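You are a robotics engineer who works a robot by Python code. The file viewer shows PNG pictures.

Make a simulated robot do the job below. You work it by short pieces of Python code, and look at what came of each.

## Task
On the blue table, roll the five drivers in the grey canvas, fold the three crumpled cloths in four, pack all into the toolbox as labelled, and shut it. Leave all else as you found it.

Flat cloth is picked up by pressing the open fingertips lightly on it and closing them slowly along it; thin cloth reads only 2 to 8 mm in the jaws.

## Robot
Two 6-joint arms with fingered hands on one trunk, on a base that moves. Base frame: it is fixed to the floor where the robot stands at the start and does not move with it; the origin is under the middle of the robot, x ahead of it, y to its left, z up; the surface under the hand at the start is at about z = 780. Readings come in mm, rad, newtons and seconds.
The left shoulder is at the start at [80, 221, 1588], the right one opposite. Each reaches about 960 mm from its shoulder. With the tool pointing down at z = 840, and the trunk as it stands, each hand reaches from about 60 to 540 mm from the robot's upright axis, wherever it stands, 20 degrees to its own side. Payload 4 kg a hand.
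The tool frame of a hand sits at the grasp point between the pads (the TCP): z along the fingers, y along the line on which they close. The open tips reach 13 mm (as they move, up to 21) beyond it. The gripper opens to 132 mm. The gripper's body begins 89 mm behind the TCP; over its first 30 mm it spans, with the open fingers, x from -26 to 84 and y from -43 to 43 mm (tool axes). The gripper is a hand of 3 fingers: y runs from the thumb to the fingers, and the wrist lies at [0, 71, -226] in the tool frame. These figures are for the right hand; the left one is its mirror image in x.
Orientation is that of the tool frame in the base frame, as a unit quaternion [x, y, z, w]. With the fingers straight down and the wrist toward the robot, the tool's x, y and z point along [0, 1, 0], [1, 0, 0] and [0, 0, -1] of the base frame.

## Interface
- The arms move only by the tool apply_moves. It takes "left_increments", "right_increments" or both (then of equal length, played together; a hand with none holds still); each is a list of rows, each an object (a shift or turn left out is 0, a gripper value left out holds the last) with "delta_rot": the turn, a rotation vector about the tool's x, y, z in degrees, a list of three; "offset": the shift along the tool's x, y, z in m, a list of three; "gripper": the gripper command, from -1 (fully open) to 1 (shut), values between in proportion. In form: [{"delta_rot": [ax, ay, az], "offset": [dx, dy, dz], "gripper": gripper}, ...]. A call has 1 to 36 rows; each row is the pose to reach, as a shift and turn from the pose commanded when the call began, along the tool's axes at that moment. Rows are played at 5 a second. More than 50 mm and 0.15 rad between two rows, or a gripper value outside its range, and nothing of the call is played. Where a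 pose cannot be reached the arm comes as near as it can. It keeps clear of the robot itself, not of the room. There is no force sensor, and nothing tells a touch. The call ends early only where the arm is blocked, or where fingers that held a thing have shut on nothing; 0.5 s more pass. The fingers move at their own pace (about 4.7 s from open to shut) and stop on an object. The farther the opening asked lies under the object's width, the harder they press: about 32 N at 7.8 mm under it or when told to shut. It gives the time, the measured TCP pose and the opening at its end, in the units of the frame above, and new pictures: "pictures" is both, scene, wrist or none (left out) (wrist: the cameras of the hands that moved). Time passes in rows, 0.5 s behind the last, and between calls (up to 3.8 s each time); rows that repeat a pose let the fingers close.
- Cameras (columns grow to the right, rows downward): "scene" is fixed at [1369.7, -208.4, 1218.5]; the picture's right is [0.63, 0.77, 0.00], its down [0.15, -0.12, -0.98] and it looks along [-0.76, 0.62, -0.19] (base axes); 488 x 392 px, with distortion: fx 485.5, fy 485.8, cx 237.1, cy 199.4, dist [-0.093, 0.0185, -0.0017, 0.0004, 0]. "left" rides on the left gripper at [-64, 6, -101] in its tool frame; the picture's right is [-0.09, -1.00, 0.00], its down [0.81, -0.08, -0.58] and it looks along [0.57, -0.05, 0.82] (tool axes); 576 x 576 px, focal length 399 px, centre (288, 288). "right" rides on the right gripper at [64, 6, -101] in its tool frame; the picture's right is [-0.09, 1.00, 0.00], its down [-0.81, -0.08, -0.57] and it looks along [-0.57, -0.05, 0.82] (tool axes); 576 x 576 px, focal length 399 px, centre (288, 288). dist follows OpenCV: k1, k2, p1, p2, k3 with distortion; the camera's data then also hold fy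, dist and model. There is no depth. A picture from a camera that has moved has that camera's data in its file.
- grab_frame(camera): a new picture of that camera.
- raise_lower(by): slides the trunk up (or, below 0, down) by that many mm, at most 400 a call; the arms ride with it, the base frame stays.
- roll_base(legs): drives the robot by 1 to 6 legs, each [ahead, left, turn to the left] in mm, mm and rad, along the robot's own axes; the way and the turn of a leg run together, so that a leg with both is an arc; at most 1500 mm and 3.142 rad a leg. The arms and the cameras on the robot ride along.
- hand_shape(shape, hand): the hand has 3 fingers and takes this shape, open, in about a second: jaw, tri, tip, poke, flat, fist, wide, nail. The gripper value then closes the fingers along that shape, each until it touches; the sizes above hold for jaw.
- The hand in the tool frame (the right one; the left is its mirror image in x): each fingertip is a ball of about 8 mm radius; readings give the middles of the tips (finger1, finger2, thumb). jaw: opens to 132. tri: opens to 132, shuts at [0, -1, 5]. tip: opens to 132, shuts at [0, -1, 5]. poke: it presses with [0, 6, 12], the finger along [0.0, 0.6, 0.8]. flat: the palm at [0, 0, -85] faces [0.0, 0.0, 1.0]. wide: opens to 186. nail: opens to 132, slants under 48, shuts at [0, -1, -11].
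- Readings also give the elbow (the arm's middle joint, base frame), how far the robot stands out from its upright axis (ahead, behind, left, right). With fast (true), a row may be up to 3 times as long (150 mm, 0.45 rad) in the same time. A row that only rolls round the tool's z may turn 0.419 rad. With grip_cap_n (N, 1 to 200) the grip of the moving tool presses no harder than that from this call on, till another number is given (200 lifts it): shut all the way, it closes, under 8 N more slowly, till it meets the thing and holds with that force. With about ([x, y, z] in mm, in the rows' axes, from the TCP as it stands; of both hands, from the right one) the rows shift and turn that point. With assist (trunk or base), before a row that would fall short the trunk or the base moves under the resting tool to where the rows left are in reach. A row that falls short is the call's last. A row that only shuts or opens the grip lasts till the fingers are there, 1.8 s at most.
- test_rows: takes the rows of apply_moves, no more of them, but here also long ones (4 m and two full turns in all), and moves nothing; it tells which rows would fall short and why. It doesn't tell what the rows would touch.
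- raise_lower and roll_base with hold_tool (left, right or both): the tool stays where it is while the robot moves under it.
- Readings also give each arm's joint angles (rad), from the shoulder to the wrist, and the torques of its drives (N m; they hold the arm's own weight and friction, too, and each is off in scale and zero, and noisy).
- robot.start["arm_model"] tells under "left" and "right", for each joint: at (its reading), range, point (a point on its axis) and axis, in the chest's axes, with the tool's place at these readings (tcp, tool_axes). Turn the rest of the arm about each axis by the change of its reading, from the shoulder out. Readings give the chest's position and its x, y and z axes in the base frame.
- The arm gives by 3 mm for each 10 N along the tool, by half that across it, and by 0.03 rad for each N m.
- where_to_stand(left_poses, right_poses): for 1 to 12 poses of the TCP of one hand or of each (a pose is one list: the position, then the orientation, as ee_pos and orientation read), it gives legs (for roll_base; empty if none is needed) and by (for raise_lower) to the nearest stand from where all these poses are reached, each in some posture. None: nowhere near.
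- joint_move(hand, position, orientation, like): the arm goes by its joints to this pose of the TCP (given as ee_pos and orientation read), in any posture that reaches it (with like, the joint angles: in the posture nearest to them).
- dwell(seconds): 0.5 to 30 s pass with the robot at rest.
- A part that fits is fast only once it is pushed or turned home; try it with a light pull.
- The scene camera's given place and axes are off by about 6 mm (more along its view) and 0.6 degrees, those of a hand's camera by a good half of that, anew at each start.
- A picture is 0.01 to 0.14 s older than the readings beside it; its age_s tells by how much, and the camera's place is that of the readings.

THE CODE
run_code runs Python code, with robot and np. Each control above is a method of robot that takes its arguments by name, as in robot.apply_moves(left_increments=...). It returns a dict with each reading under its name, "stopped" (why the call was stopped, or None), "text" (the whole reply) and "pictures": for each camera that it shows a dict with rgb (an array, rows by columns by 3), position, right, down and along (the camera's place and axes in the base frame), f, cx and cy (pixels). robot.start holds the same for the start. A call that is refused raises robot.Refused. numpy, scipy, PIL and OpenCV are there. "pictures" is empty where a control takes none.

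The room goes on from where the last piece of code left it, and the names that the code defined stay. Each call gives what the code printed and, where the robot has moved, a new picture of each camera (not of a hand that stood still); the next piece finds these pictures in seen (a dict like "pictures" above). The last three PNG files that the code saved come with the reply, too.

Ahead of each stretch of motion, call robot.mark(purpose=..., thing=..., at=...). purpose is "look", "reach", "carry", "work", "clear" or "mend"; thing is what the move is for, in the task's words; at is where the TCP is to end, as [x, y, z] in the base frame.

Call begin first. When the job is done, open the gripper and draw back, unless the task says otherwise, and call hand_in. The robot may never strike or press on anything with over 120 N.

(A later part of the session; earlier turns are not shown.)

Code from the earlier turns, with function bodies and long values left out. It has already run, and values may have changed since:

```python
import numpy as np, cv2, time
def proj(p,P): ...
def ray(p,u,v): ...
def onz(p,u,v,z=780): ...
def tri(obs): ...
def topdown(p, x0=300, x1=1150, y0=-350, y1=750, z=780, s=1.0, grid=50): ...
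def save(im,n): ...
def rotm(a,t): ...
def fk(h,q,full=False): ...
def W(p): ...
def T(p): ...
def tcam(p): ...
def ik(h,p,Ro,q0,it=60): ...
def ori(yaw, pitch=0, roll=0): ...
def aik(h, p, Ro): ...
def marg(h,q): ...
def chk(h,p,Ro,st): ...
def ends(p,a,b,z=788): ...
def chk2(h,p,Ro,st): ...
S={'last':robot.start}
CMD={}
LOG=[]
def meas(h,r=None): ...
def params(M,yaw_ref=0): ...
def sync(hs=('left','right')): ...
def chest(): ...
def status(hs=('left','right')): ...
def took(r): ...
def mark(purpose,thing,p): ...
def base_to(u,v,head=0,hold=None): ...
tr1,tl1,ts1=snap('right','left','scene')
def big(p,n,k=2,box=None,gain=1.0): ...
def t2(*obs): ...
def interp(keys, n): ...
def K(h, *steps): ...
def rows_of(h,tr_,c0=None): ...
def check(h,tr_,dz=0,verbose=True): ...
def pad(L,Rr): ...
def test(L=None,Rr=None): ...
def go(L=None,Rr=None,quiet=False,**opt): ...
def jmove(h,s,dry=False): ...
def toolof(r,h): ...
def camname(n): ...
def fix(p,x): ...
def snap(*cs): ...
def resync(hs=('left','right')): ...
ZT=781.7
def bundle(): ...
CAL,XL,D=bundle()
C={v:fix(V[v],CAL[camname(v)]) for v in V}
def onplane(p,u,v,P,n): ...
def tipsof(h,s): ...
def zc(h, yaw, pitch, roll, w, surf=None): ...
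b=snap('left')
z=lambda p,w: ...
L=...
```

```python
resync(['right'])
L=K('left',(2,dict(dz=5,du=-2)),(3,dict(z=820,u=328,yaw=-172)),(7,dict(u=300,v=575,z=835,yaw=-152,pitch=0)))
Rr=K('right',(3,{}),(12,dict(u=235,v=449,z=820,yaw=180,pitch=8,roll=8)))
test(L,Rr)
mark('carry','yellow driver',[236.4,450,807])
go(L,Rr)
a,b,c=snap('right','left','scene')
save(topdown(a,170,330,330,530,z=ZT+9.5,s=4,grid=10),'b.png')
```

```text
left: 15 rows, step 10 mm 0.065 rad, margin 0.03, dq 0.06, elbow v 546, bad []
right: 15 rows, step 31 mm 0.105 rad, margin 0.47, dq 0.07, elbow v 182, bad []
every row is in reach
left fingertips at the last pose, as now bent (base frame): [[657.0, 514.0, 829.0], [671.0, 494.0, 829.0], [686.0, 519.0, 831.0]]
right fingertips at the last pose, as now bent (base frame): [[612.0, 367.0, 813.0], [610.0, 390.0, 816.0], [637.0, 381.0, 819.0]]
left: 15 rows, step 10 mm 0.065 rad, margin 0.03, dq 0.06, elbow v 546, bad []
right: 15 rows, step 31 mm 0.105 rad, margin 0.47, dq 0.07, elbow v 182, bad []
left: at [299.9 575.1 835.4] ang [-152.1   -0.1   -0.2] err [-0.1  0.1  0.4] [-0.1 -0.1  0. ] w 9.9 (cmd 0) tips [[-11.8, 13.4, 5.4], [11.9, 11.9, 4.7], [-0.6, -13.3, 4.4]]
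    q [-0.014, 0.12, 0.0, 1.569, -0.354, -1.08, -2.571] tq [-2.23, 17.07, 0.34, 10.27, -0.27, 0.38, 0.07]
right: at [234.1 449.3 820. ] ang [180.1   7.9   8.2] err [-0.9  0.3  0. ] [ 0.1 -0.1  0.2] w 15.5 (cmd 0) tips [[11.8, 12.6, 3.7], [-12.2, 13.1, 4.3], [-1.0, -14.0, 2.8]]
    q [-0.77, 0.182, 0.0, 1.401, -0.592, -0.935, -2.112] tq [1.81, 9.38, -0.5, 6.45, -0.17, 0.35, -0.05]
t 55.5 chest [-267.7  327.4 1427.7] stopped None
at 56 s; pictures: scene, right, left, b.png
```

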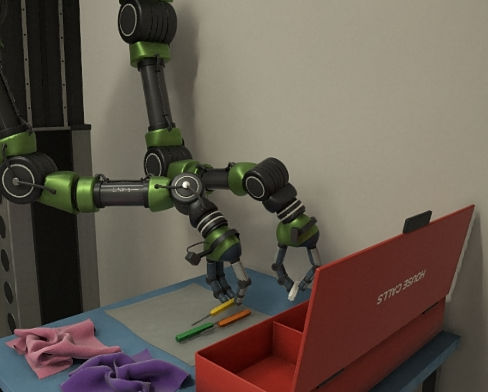

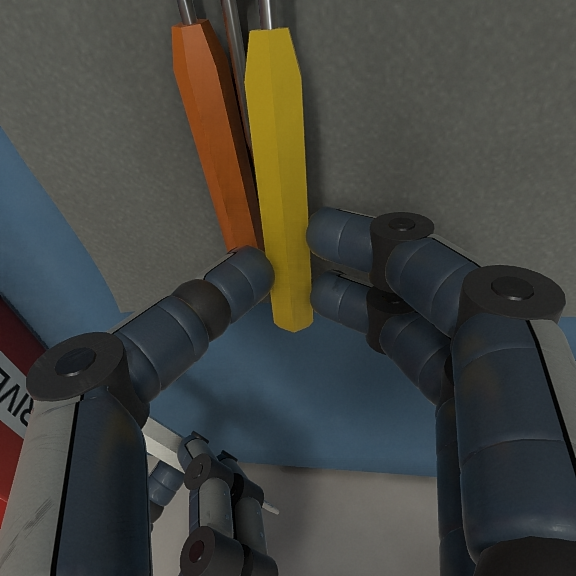

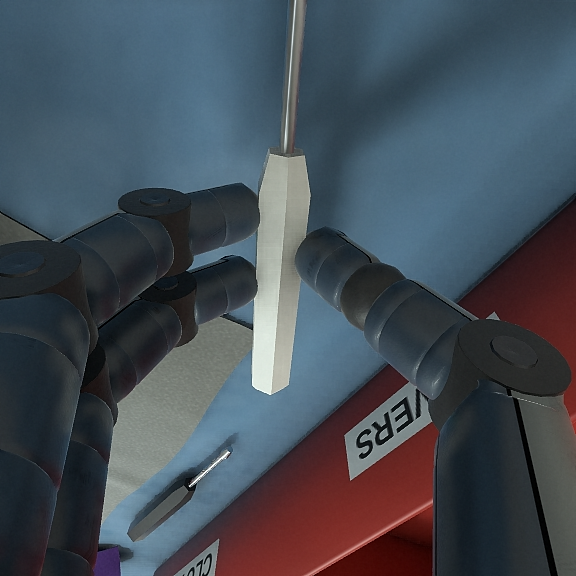

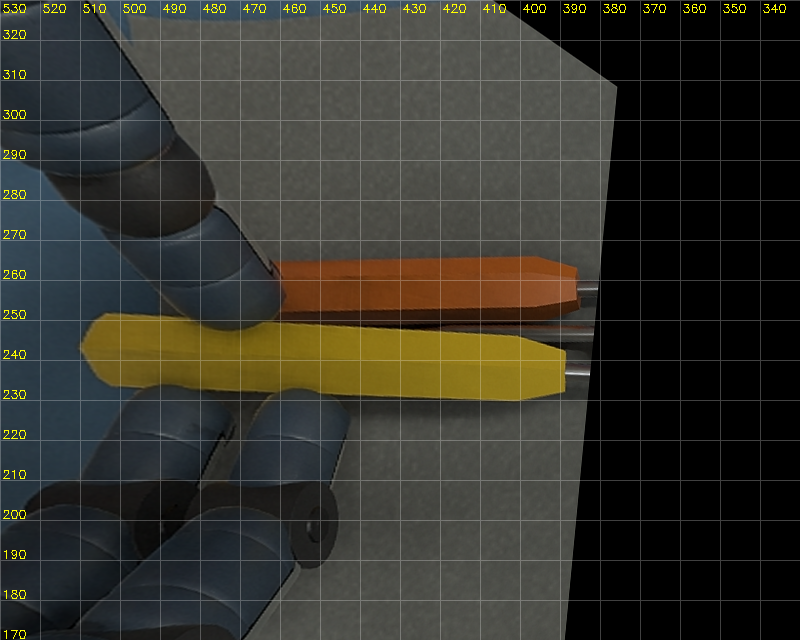

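```python
resync(['right'])
go(None,K('right',(3,dict(u=235,v=449.5,z=807)),(1,dict(w=22)),(1,{})),quiet=True)
status(['right'])
mark('reach','black driver',[338,309,803])
go(None,K('right',(3,dict(z=830,roll=6)),(7,dict(u=337,v=309,z=820,yaw=177,pitch=8,roll=0))))
a,c=snap('right','scene')
save(topdown(a,200,420,240,480,z=ZT+7.3,s=4,grid=10),'b.png')
```

```text
right: at [235.9 449.3 806.8] ang [180.1   7.9   8.2] err [ 0.9 -0.2 -0.2] [ 0.1 -0.1  0.2] w 22.1 (cmd 22) tips [[11.0, 17.1, 3.5], [-11.9, 17.3, 5.4], [0.0, -18.1, 3.8]]
    q [-0.766, 0.19, 0.0, 1.353, -0.607, -0.901, -2.086] tq [0.35, 9.86, -0.07, 7.04, -0.12, 0.07, -0.05]
t 57.7 chest [-267.6  327.5 1427.7] stopped None
right: 10 rows, step 35 mm 0.020 rad, margin 0.56, dq 0.07, elbow v 186, bad []
right: at [337.9 308.9 820.2] ang [177.1   8.1   0.2] err [ 0.9 -0.1  0.2] [0.1 0.1 0.2] w 23.1 (cmd 22) tips [[12.4, 18.9, 5.1], [-12.9, 17.5, 6.0], [0.2, -19.7, 3.3]]
    q [-0.45, 0.25, 0.0, 1.319, -0.489, -0.852, -2.447] tq [0.65, 10.9, -0.72, 6.53, -0.2, 0.27, 0.05]
t 60.5 chest [-267.1  327.2 1427.7] stopped None
at 61 s; pictures: scene, right, b.png
```

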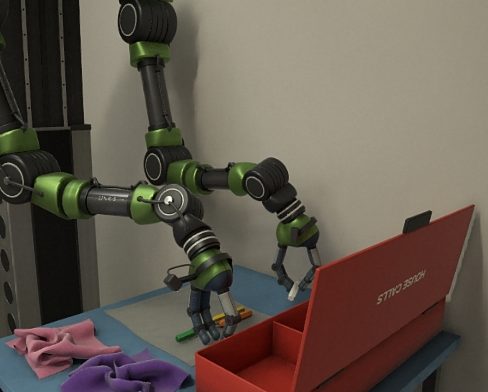

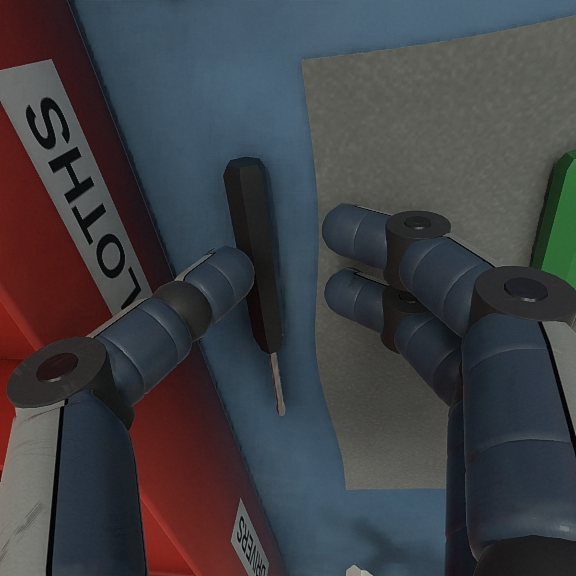

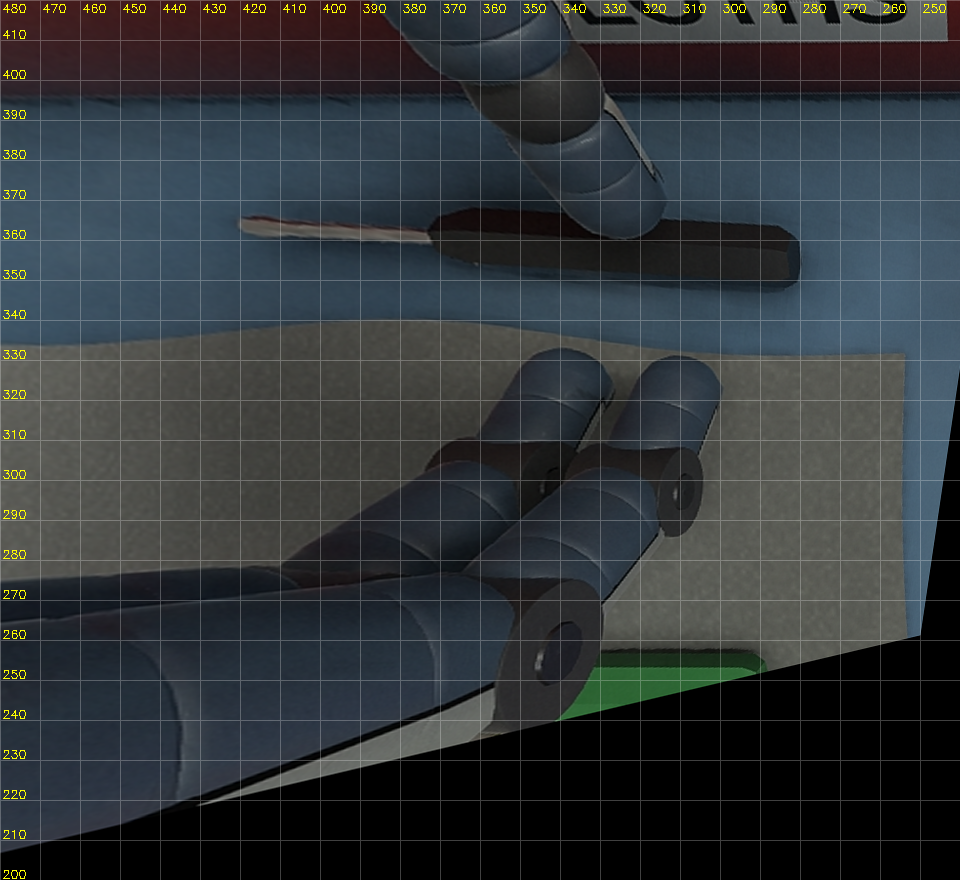

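```python
resync(['right'])
def thumb_at(h,ut,zt,yaw,pitch,w):
    t=tipsof(h,np.array([0,0,0,yaw,pitch,0,w],float))[2];return dict(u=ut-t[0],z=zt-t[2],pitch=pitch)
f=lambda u,hh,p=5: thumb_at('right',u,ZT+hh,177,p,22)
mark('work','black driver',[298,312,803])
Rr=K('right',(3,dict(v=313,**f(362,19,7))),(2,f(348,19.8)),(2,f(331,18)),(1,f(330,27)),(2,f(346,28)))
go(None,Rr)
a=snap('right')
save(topdown(a,200,420,240,480,z=ZT+7.3,s=4,grid=10),'b.png')
```

```text
right: 10 rows, step 10 mm 0.020 rad, margin 0.55, dq 0.04, elbow v 169, bad []
right: at [326.2 312.5 811.8] ang [177.    4.9  -0.1] err [-0.1 -0.5 -0.1] [ 0.  -0.1 -0.1] w 21.2 (cmd 22) tips [[12.4, 18.9, 5.1], [-12.9, 17.5, 6.0], [-0.4, -20.1, 4.7]]
    q [-0.457, 0.257, 0.0, 1.302, -0.457, -0.892, -2.463] tq [-0.43, 11.33, -0.55, 7.12, -0.06, 0.27, 0.01]
t 63.0 chest [-266.8  327.4 1427.7] stopped None
at 63 s; pictures: scene, right, b.png
```

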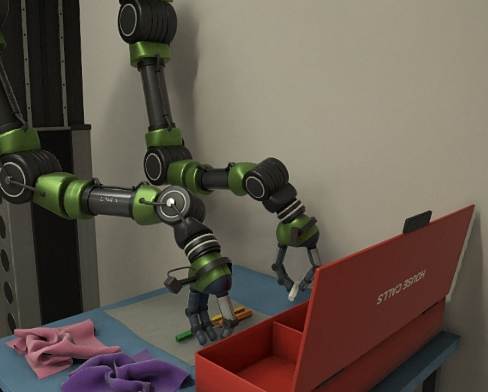

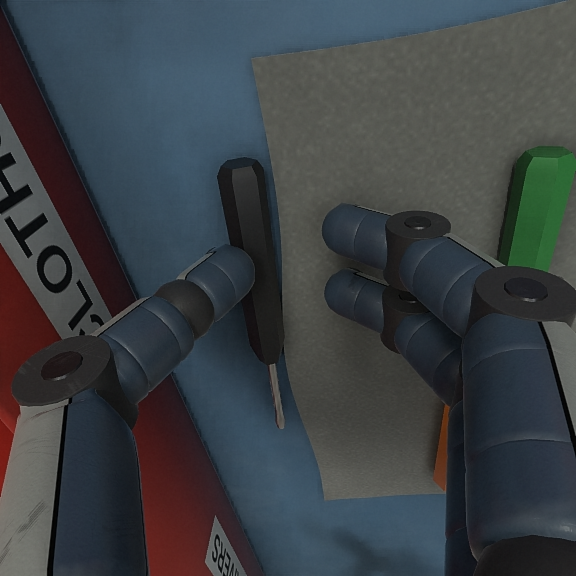

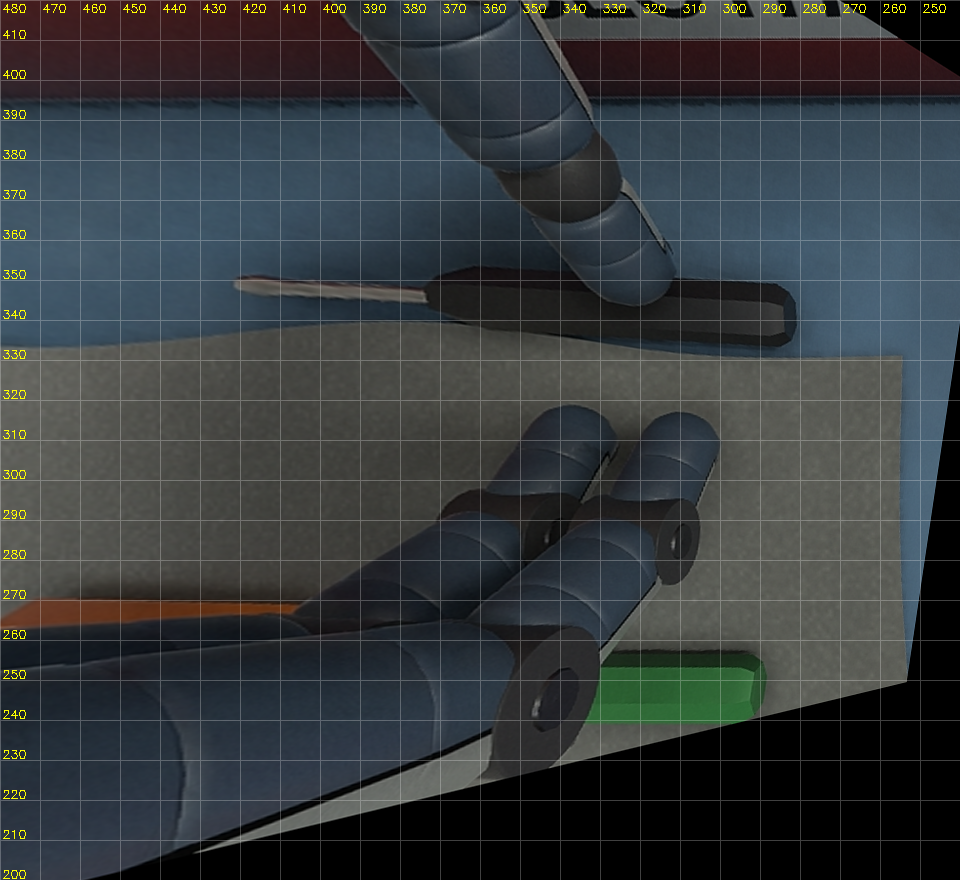

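```python
Rr=K('right',(2,f(348.5,18.5)),(2,f(334,20.5)),(2,f(316,19.5)),(1,f(315,29)),(2,dict(u=325,v=310,z=811,pitch=0,w=24)))
go(None,Rr)
a=snap('right')
save(topdown(a,200,420,240,480,z=ZT+9,s=4,grid=10),'b.png')
```

```text
right: 9 rows, step 16 mm 0.047 rad, margin 0.48, dq 0.09, elbow v 170, bad []
right: at [324.9 309.1 810.7] ang [177.1  -0.   -0.2] err [-0.1 -0.9 -0.3] [ 0.1 -0.  -0.2] w 23.5 (cmd 24) tips [[11.7, 19.8, 4.9], [-12.2, 18.2, 4.5], [0.0, -21.1, 4.3]]
    q [-0.436, 0.297, 0.0, 1.26, -0.38, -0.953, -2.527] tq [-0.35, 10.79, -0.3, 7.37, -0.1, 0.18, 0.03]
t 65.3 chest [-266.8  327.4 1427.7] stopped None
at 65 s; pictures: scene, right, b.png
```

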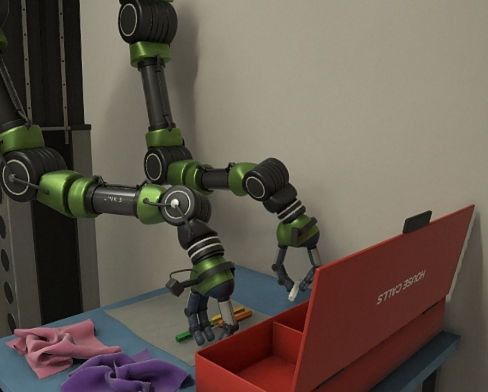

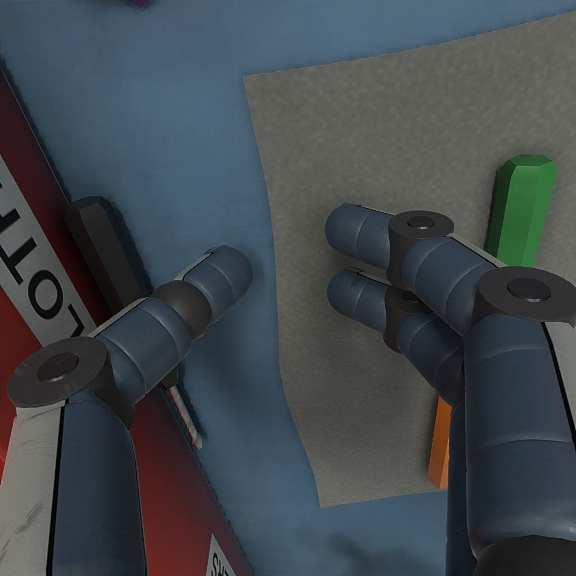

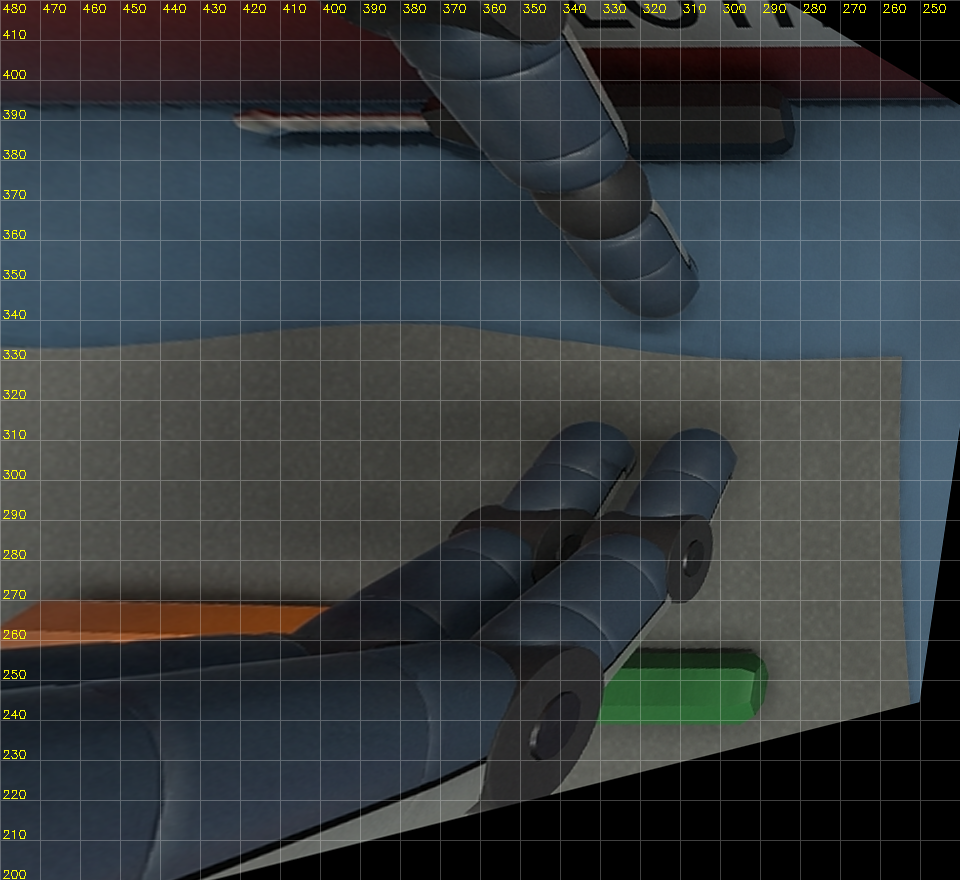

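```python
for nm,p,px in(('w132',C['tr2'],(3,384)),('w39',C['tr3'],(36,375)),('w23',a,(58,368))):
    t,M=p['tool'];print(nm,[((onplane(p,*px,t+M[:,0]*x,M[:,0])-t)@M).round(1) for x in(9,11)])
t,M=C['tr2']['tool'];print('DIP open',(onplane(C['tr2'],50,322,t,M[:,0])-t)@M,(onplane(C['tr2'],14,322,t,M[:,0])-t)@M,'tip outer',(onplane(C['tr2'],27,277,t,M[:,0])-t)@M)
# open right hand in the scene picture after the base move
r1=LOG[0];t,M=toolof(r1,'right');sc=fix(ts1,CAL['scene'])
for n,(x,y) in dict(tip=(468,258),pip=(480,200),pip_out=(468,200),dip_out=(462,238),base=(505,150)).items(): print(n,(onplane(sc,x/2,y/2,t,M[:,0])-t)@M)
print('black',onz(a,88,206,ZT+7.3),onz(a,171,385,ZT+7.3),onz(a,199,446,ZT+7.3))
print('label',[onplane(a,x,y,np.array([0,0,803.]),np.array([0,0,1.])) for x,y in((20,162),(212,534))])
big(a,'a.png',2,gain=1.6)
```

```text
w132 [array([  9. , -60.8, -45.5]), array([ 11. , -58.5, -47.4])]
w39 [array([  9. , -54.5, -43.6]), array([ 11. , -52.5, -45.7])]
w23 [array([  9., -51., -42.]), array([ 11. , -49.1, -44.1])]
DIP open [  0.  -70.8 -13.2] [ -0.  -82.5 -11.8] tip outer [  0.  -92.7  14. ]
tip [ -0.  -71.2   2.3]
pip [ -0.  -57.3 -47.2]
pip_out [  0.  -71.7 -47.2]
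dip_out [ -0.  -78.8 -14.6]
base [  0.  -29.1 -87.7]
black [390.2 285.3 789. ] [390.2 374.1 789. ] [390.4 422.  789. ]
label [array([395. , 265.3, 803. ]), array([398.6, 489. , 803. ])]
at 65 s; pictures: a.png
```

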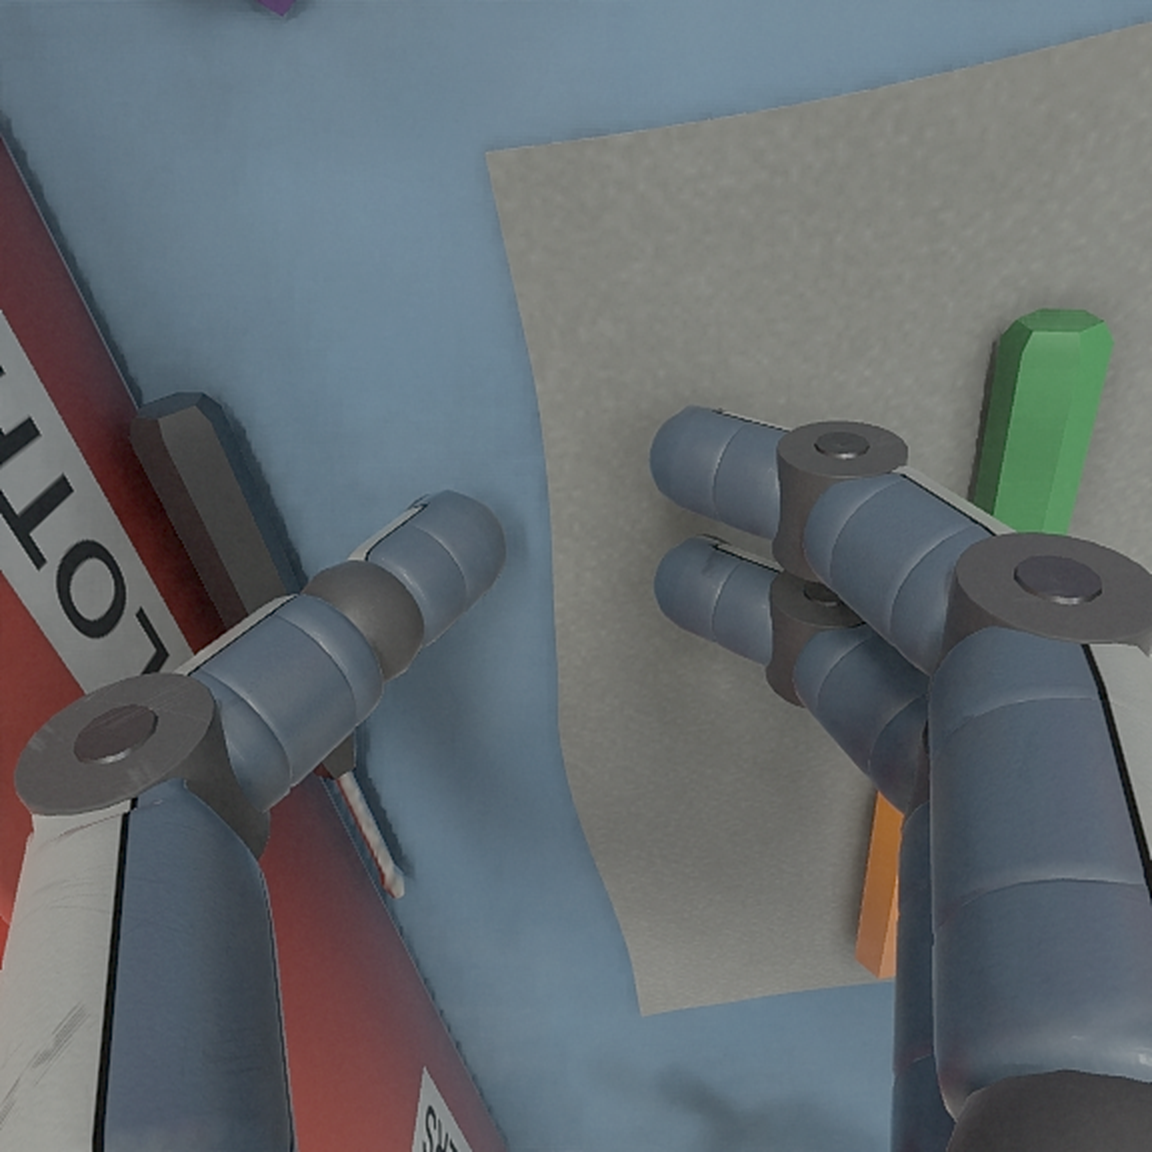

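```python
resync(['right'])
f=lambda u,hh: thumb_at('right',u,ZT+hh,180,-5,132)
mark('mend','black driver',[300,318,813])
go(None,K('right',(6,dict(u=312,v=318,z=822,yaw=180,pitch=-5,w=132)),(1,{}),(1,{})),quiet=True)
if S['last']['right_gripper_width']<129: go(None,K('right',(1,{}),(1,{})),quiet=True)
status(['right'])
```

```text
right: at [312.3 318.4 822.2] ang [179.9  -4.9  -0.1] err [0.3 0.4 0.2] [-0.1  0.1 -0.1] w 131.1 (cmd 132) tips [[11.5, 73.9, 5.2], [-12.3, 74.3, 5.0], [-0.4, -74.3, 3.5]]
    q [-0.44, 0.319, 0.0, 1.278, -0.29, -1.047, -2.625] tq [0.3, 12.04, -0.47, 6.67, -0.05, 0.23, 0.06]
t 67.4 chest [-267.2  327.3 1427.7] stopped None
at 67 s; pictures: scene, right
```

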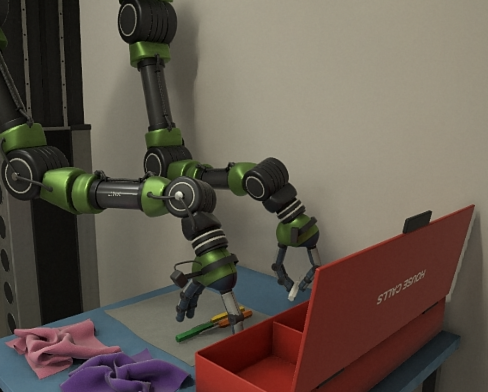

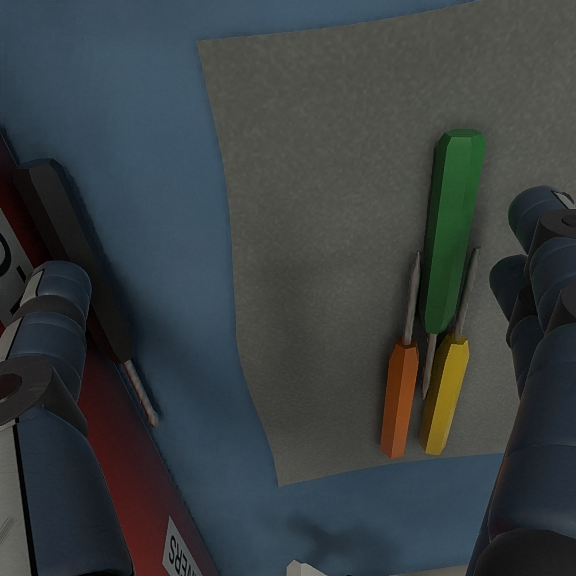

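```python
resync(['right'])
Rr=K('right',(2,dict(v=324,**f(389,26))),(2,f(389.3,20.5)),(2,f(382.5,20.2)),(2,f(376.5,19.3)),(2,f(375.5,26)),(2,f(388,27)))
go(None,Rr)
a=snap('right')
save(topdown(a,200,420,240,480,z=ZT+7.3,s=4,grid=10),'b.png')
```

```text
right: 12 rows, step 7 mm 0.000 rad, margin 0.38, dq 0.03, elbow v 177, bad []
right: at [313.8 325.  818.9] ang [179.9  -4.9  -0.1] err [-0.4  1.  -0.2] [-0.1  0.1 -0.1] w 130.2 (cmd 132) tips [[11.5, 73.9, 5.2], [-12.3, 74.3, 5.0], [-0.4, -74.3, 3.5]]
    q [-0.45, 0.332, 0.0, 1.248, -0.298, -1.035, -2.608] tq [-1.18, 11.9, -0.32, 6.62, -0.07, 0.21, -0.12]
t 70.4 chest [-267.1  327.4 1427.7] stopped None
at 70 s; pictures: scene, right, b.png
```

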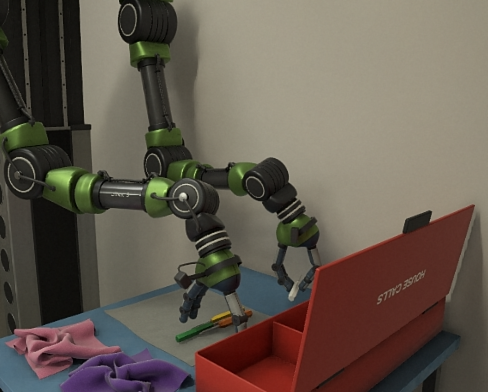

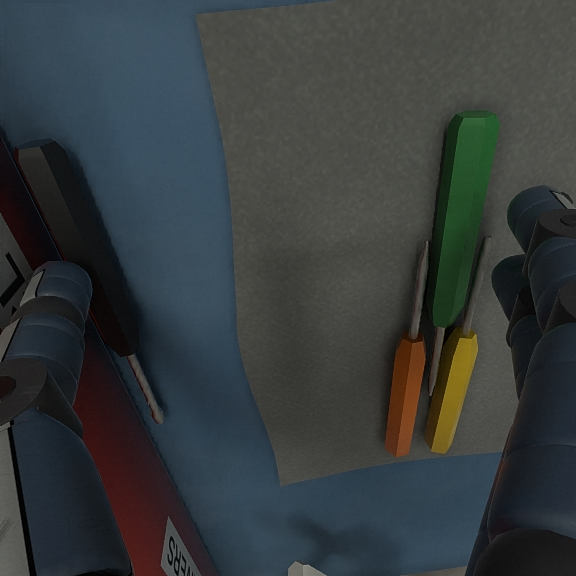

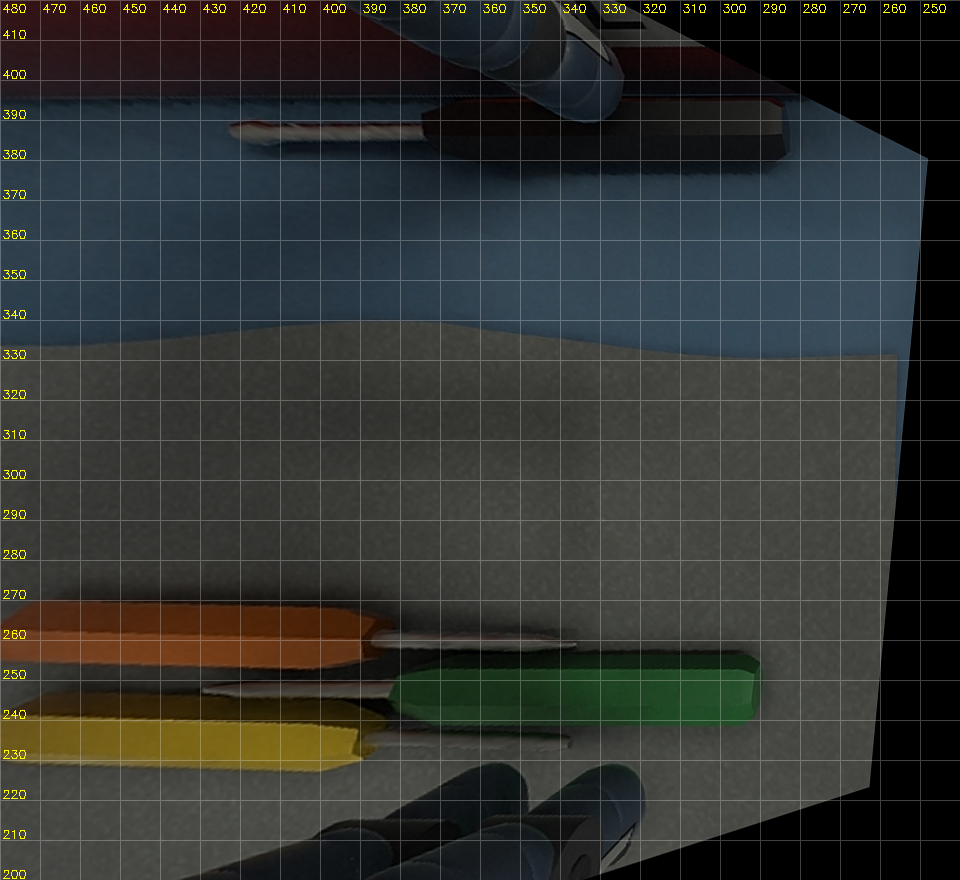

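```python
resync(['right'])
go(None,K('right',(3,f(389.5,19.0)),(3,f(379,19.0))))
a=snap('right')
s=np.r_[meas('right')[0],CMD['right'][3:]];print('thumb',tipsof('right',s)[2]-[0,0,ZT])
save(topdown(a,330,420,240,480,z=ZT+7.3,s=4,grid=10),'b.png')
```

```text
right: 6 rows, step 5 mm 0.000 rad, margin 0.40, dq 0.02, elbow v 177, bad []
right: at [305.8 324.7 812.4] ang [180.   -4.4  -0.1] err [ 0.7 -0.3  1.3] [-0.   0.6 -0.1] w 131.6 (cmd 132) tips [[11.5, 73.9, 5.2], [-12.3, 74.3, 5.0], [-0.4, -74.3, 3.5]]
    q [-0.459, 0.309, 0.0, 1.26, -0.311, -1.021, -2.592] tq [-0.04, 9.76, -0.5, 6.3, 0.16, -0.06, 0.02]
t 72.2 chest [-267.7  327.3 1427.7] stopped None
thumb [379.7 324.7  20.3]
at 72 s; pictures: scene, right, b.png
```

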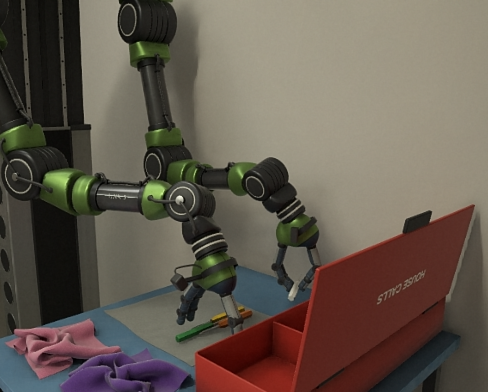

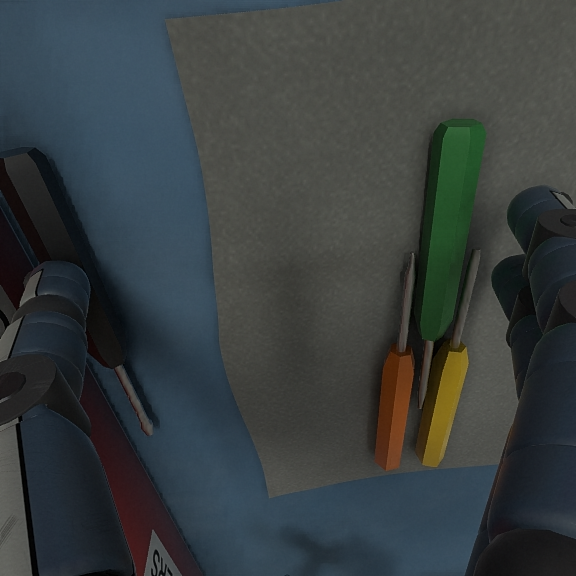

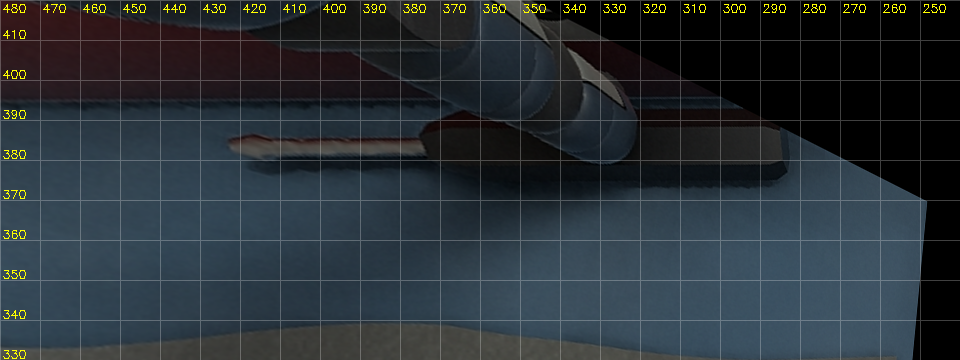

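```python
Rr=K('right',(1,f(378,24)),(2,f(388.5,24)),(2,f(389.3,17.8)),(2,f(379.5,19.2)),(3,f(370,19.0)),(2,f(369,25)),(2,f(388,26)))
go(None,Rr)
a=snap('right')
save(topdown(a,330,420,240,480,z=ZT+7.3,s=4,grid=10),'b.png')
```

```text
right: 14 rows, step 10 mm 0.000 rad, margin 0.39, dq 0.04, elbow v 178, bad []
right: at [314.1 324.6 818.4] ang [179.9  -4.9  -0.1] err [-0.  -0.4  0.3] [-0.1  0.1 -0.1] w 130.7 (cmd 132) tips [[11.5, 73.9, 5.2], [-12.3, 74.3, 5.0], [-0.4, -74.3, 3.5]]
    q [-0.45, 0.333, 0.0, 1.246, -0.298, -1.033, -2.609] tq [0.68, 11.88, -0.06, 5.53, -0.11, 0.29, -0.17]
t 75.5 chest [-266.9  327.4 1427.7] stopped None
at 76 s; pictures: scene, right, b.png
```

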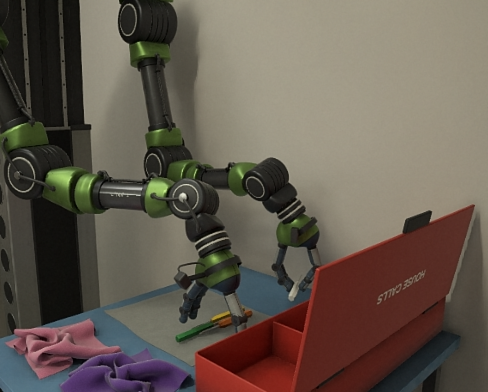

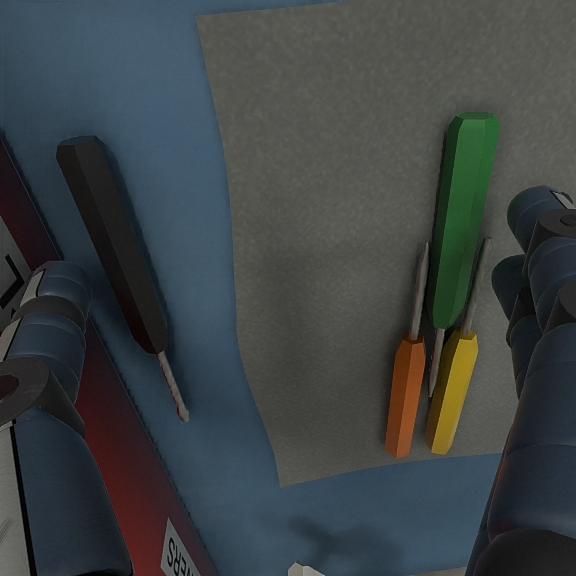

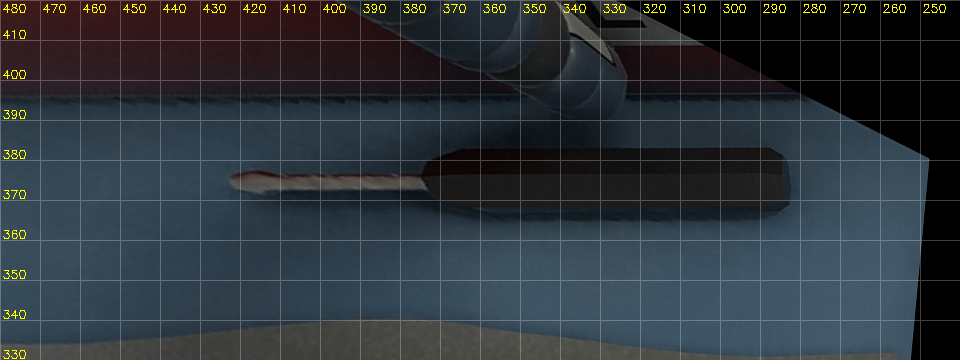

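```python
resync(['right'])
g=lambda u,hh,p,w,yaw=180: dict(w=w,yaw=yaw,**thumb_at('right',u,ZT+hh,yaw,p,w))
mark('reach','black driver',[334,312,797])
Rr=K('right',(2,g(389.3,20,-5,132)),(2,g(389.2,12.5,-5,132)),(4,dict(v=320,**g(374,11,-8,132))),(6,g(369,11,-9,102)),(6,dict(v=316,**g(363,11,-4,72))),(9,dict(v=312,**g(354,12.3,0,27,176))))
print(np.round([np.r_[tipsof('right',s)[2][[0,2]],tipsof('right',s)[0][[0,2]]]-[0,ZT,0,ZT] for s in Rr[::2]],0).tolist())
go(None,Rr)
a=snap('right')
save(topdown(a,280,420,240,480,z=ZT+7.3,s=4,grid=10),'b.png')
```

```text
[[389.0, 24.0, 241.0, 36.0], [389.0, 15.0, 242.0, 27.0], [387.0, 12.0, 239.0, 25.0], [376.0, 11.0, 229.0, 29.0], [372.0, 11.0, 230.0, 31.0], [370.0, 11.0, 239.0, 30.0], [370.0, 11.0, 248.0, 29.0], [368.0, 11.0, 256.0, 27.0], [366.0, 11.0, 264.0, 22.0], [364.0, 11.0, 271.0, 18.0], [362.0, 11.0, 279.0, 15.0], [361.0, 12.0, 287.0, 14.0], [359.0, 12.0, 296.0, 12.0], [357.0, 12.0, 303.0, 12.0], [354.0, 12.0, 310.0, 11.0]]
right: 29 rows, step 5 mm 0.020 rad, margin 0.36, dq 0.02, elbow v 179, bad []
right: at [332.5 311.8 797.4] ang [176.   -0.2  -0.1] err [ 0.5 -0.2 -0.5] [-0.  -0.2 -0.1] w 26.9 (cmd 27) tips [[12.6, 21.4, 5.3], [-12.6, 20.9, 5.3], [-0.4, -21.8, 3.8]]
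    q [-0.436, 0.333, 0.0, 1.169, -0.407, -0.911, -2.482] tq [0.78, 12.15, -0.73, 5.85, -0.14, 0.24, -0.02]
t 81.9 chest [-267.1  327.3 1427.7] stopped None
at 82 s; pictures: scene, right, b.png
```

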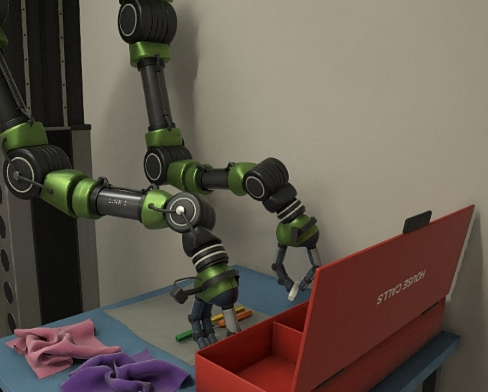

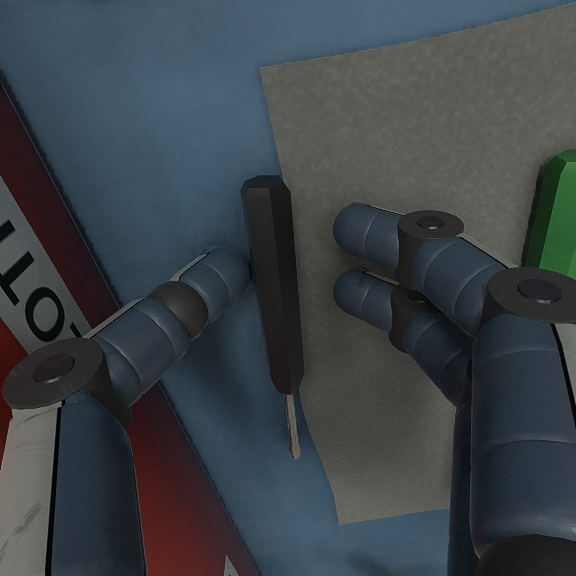

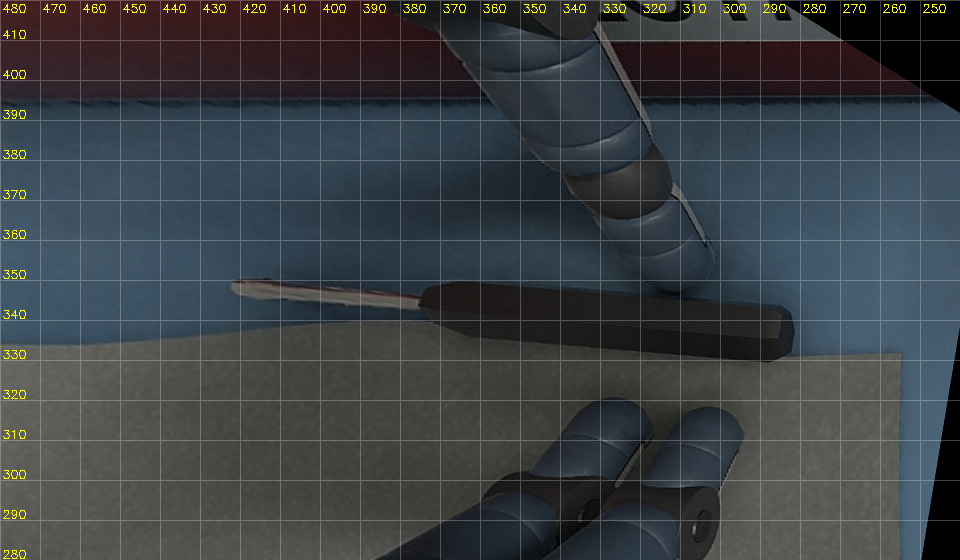

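```python
Rr=K('right',(3,dict(u=337,yaw=175,pitch=-2,w=16,z=796.8)),(1,dict(z=795.4,pitch=-2.5)),(1,dict(w=0,u=338)),(2,{}))
go(None,Rr)
go(None,K('right',(3,dict(dz=7)),(2,dict(z=815,u=333))))
```

```text
right: 7 rows, step 2 mm 0.015 rad, margin 0.52, dq 0.02, elbow v 179, bad []
right: at [338.1 312.4 795.2] ang [175.2  -2.4  -0.2] err [ 0.1  0.4 -0.2] [ 0.2  0.1 -0.2] w 11.1 (cmd 0) tips [[11.8, 13.2, 5.6], [-12.4, 12.7, 5.0], [0.4, -14.3, 2.4]]
    q [-0.428, 0.379, 0.0, 1.101, -0.391, -0.927, -2.484] tq [0.38, 13.34, -0.92, 7.02, -0.05, 0.21, -0.12]
t 83.9 chest [-267.2  327.3 1427.7] stopped None
right: 5 rows, step 7 mm 0.000 rad, margin 0.49, dq 0.04, elbow v 179, bad []
right: at [333.3 311.6 814.7] ang [175.2  -2.4  -0.2] err [ 0.3 -0.4 -0.3] [ 0.2  0.1 -0.2] w 10.9 (cmd 0) tips [[11.8, 13.2, 5.6], [-12.4, 12.7, 5.0], [0.4, -14.3, 2.4]]
    q [-0.429, 0.353, 0.0, 1.197, -0.375, -0.993, -2.512] tq [-0.43, 12.53, 0.15, 6.35, 0.08, 0.08, -0.11]
t 85.3 chest [-267.3  327.2 1427.7] stopped None
at 85 s; pictures: scene, right
```

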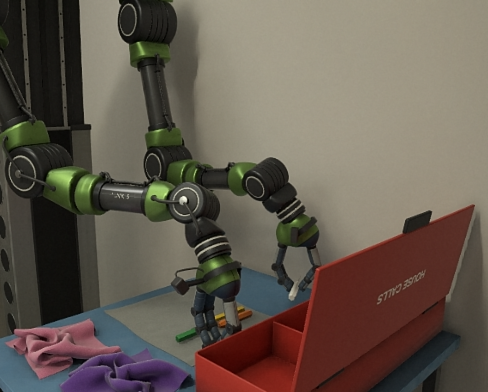

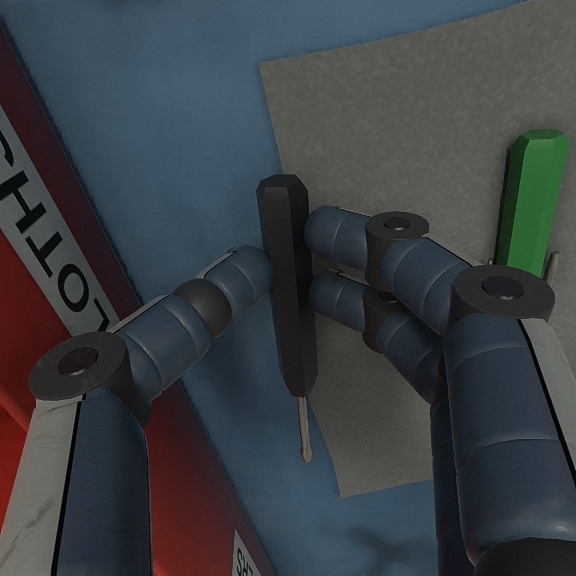

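```python
resync(['right'])
mark('carry','black driver',[223,317.5,807])
go(None,K('right',(3,dict(u=300,z=828)),(5,dict(u=224,v=317,z=824,yaw=180,pitch=8,roll=-8)),(3,dict(u=223.3,z=807.5))))
a=snap('right')
save(topdown(a,170,300,240,480,z=ZT+9,s=4,grid=10),'b.png')
```

```text
right: 11 rows, step 20 mm 0.074 rad, margin 0.49, dq 0.08, elbow v 174, bad []
right: at [223.1 317.1 807.2] ang [179.7   7.8  -8.1] err [-0.2  0.1 -0.3] [-0.3 -0.2 -0.1] w 10.9 (cmd 0) tips [[11.8, 13.2, 5.6], [-12.4, 12.7, 5.0], [0.4, -14.3, 2.4]]
    q [-0.658, 0.035, 0.0, 1.546, -0.672, -1.023, -2.347] tq [1.29, 7.53, -0.83, 5.98, -0.34, 0.21, -0.04]
t 88.0 chest [-267.8  327.2 1427.7] stopped None
at 88 s; pictures: scene, right, b.png
```

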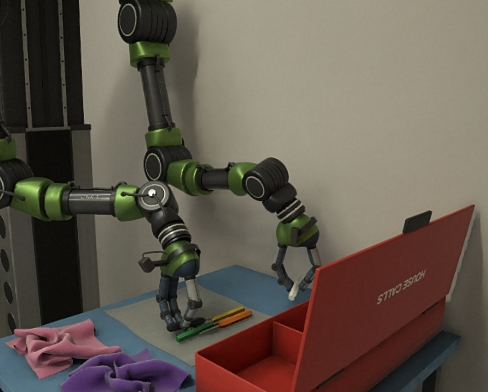

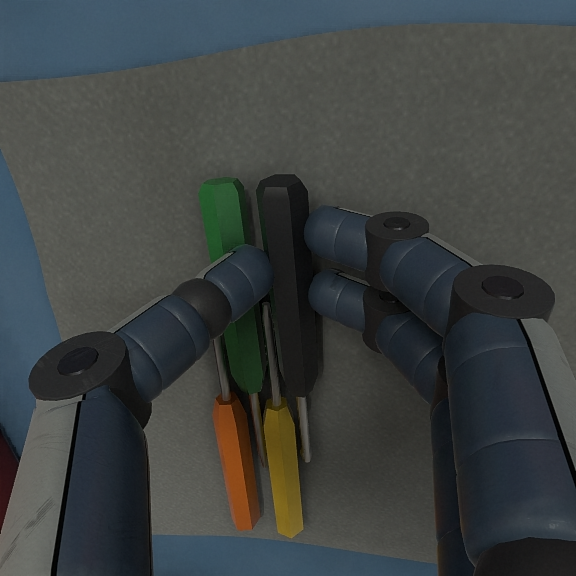

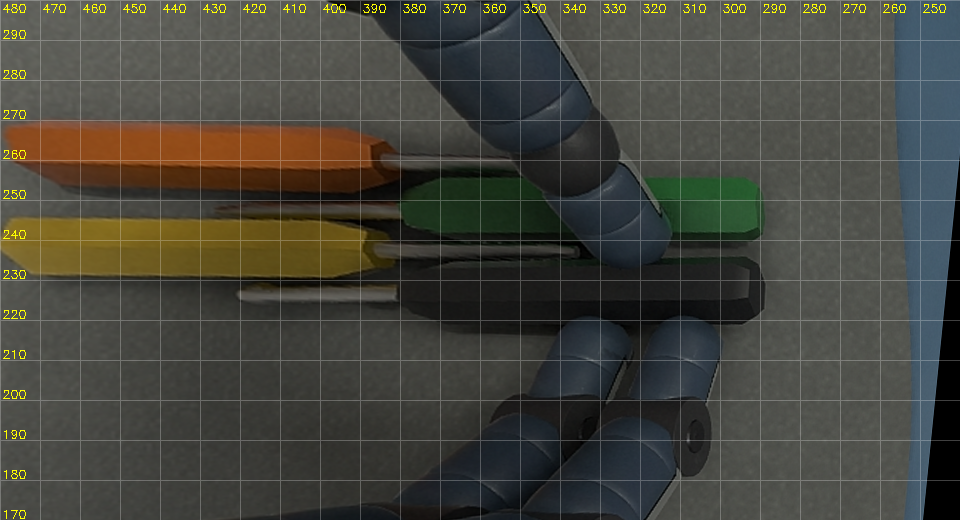

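```python
go(None,K('right',(1,dict(z=806)),(1,dict(w=21)),(1,{})),quiet=True)
resync(['left'])
Rr=K('right',(3,dict(z=832)),(7,dict(u=290,v=215,z=862,pitch=0,roll=0,w=30)))
L=K('left',(4,{}),(11,dict(u=236.5,v=351,z=822,yaw=-180)))
test(L,Rr)
mark('carry','white driver',[236.5,351,805])
go(L,Rr)
a,b=snap('right','left')
save(topdown(a,170,300,240,520,z=ZT+8.5,s=4,grid=10),'a.png')
save(topdown(b,170,300,240,520,z=ZT+8.5,s=4,grid=10),'b.png')
```

```text
left: 15 rows, step 30 mm 0.063 rad, margin 0.43, dq 0.06, elbow v 546, bad []
right: 15 rows, step 25 mm 0.040 rad, margin 0.15, dq 0.09, elbow v 138, bad []
every row is in reach
left fingertips at the last pose, as now bent (base frame): [[622.0, 292.0, 817.0], [626.0, 269.0, 817.0], [650.0, 283.0, 818.0]]
right fingertips at the last pose, as now bent (base frame): [[687.0, 139.0, 856.0], [685.0, 162.0, 856.0], [723.0, 155.0, 858.0]]
left: 15 rows, step 30 mm 0.063 rad, margin 0.43, dq 0.06, elbow v 546, bad []
right: 15 rows, step 25 mm 0.040 rad, margin 0.15, dq 0.09, elbow v 138, bad []
left: at [236.6 350.6 822. ] ang [-179.8    0.1    0.1] err [ 0.1 -0.4  0. ] [0.2 0.1 0.3] w 9.9 (cmd 0) tips [[-11.8, 13.4, 5.4], [11.9, 11.9, 4.7], [-0.1, -14.9, 4.0]]
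    q [-0.51, 0.063, 0.0, 1.597, -0.372, -1.056, -2.548] tq [-2.84, 16.29, 0.26, 9.91, -0.22, 0.49, 0.0]
right: at [289.6 214.5 862.4] ang [180.    0.2  -0.1] err [-0.4 -0.5  0.4] [ 0.   0.2 -0.1] w 27.9 (cmd 30) tips [[11.9, 23.1, 6.0], [-11.7, 23.4, 5.3], [-0.4, -23.7, 2.7]]
    q [-0.26, 0.106, 0.0, 1.662, -0.19, -1.089, -2.854] tq [0.56, 7.96, 0.19, 6.09, 0.0, 0.24, -0.03]
t 92.7 chest [-267.7  326.1 1427.7] stopped None
at 93 s; pictures: scene, right, left, a.png, b.png
```

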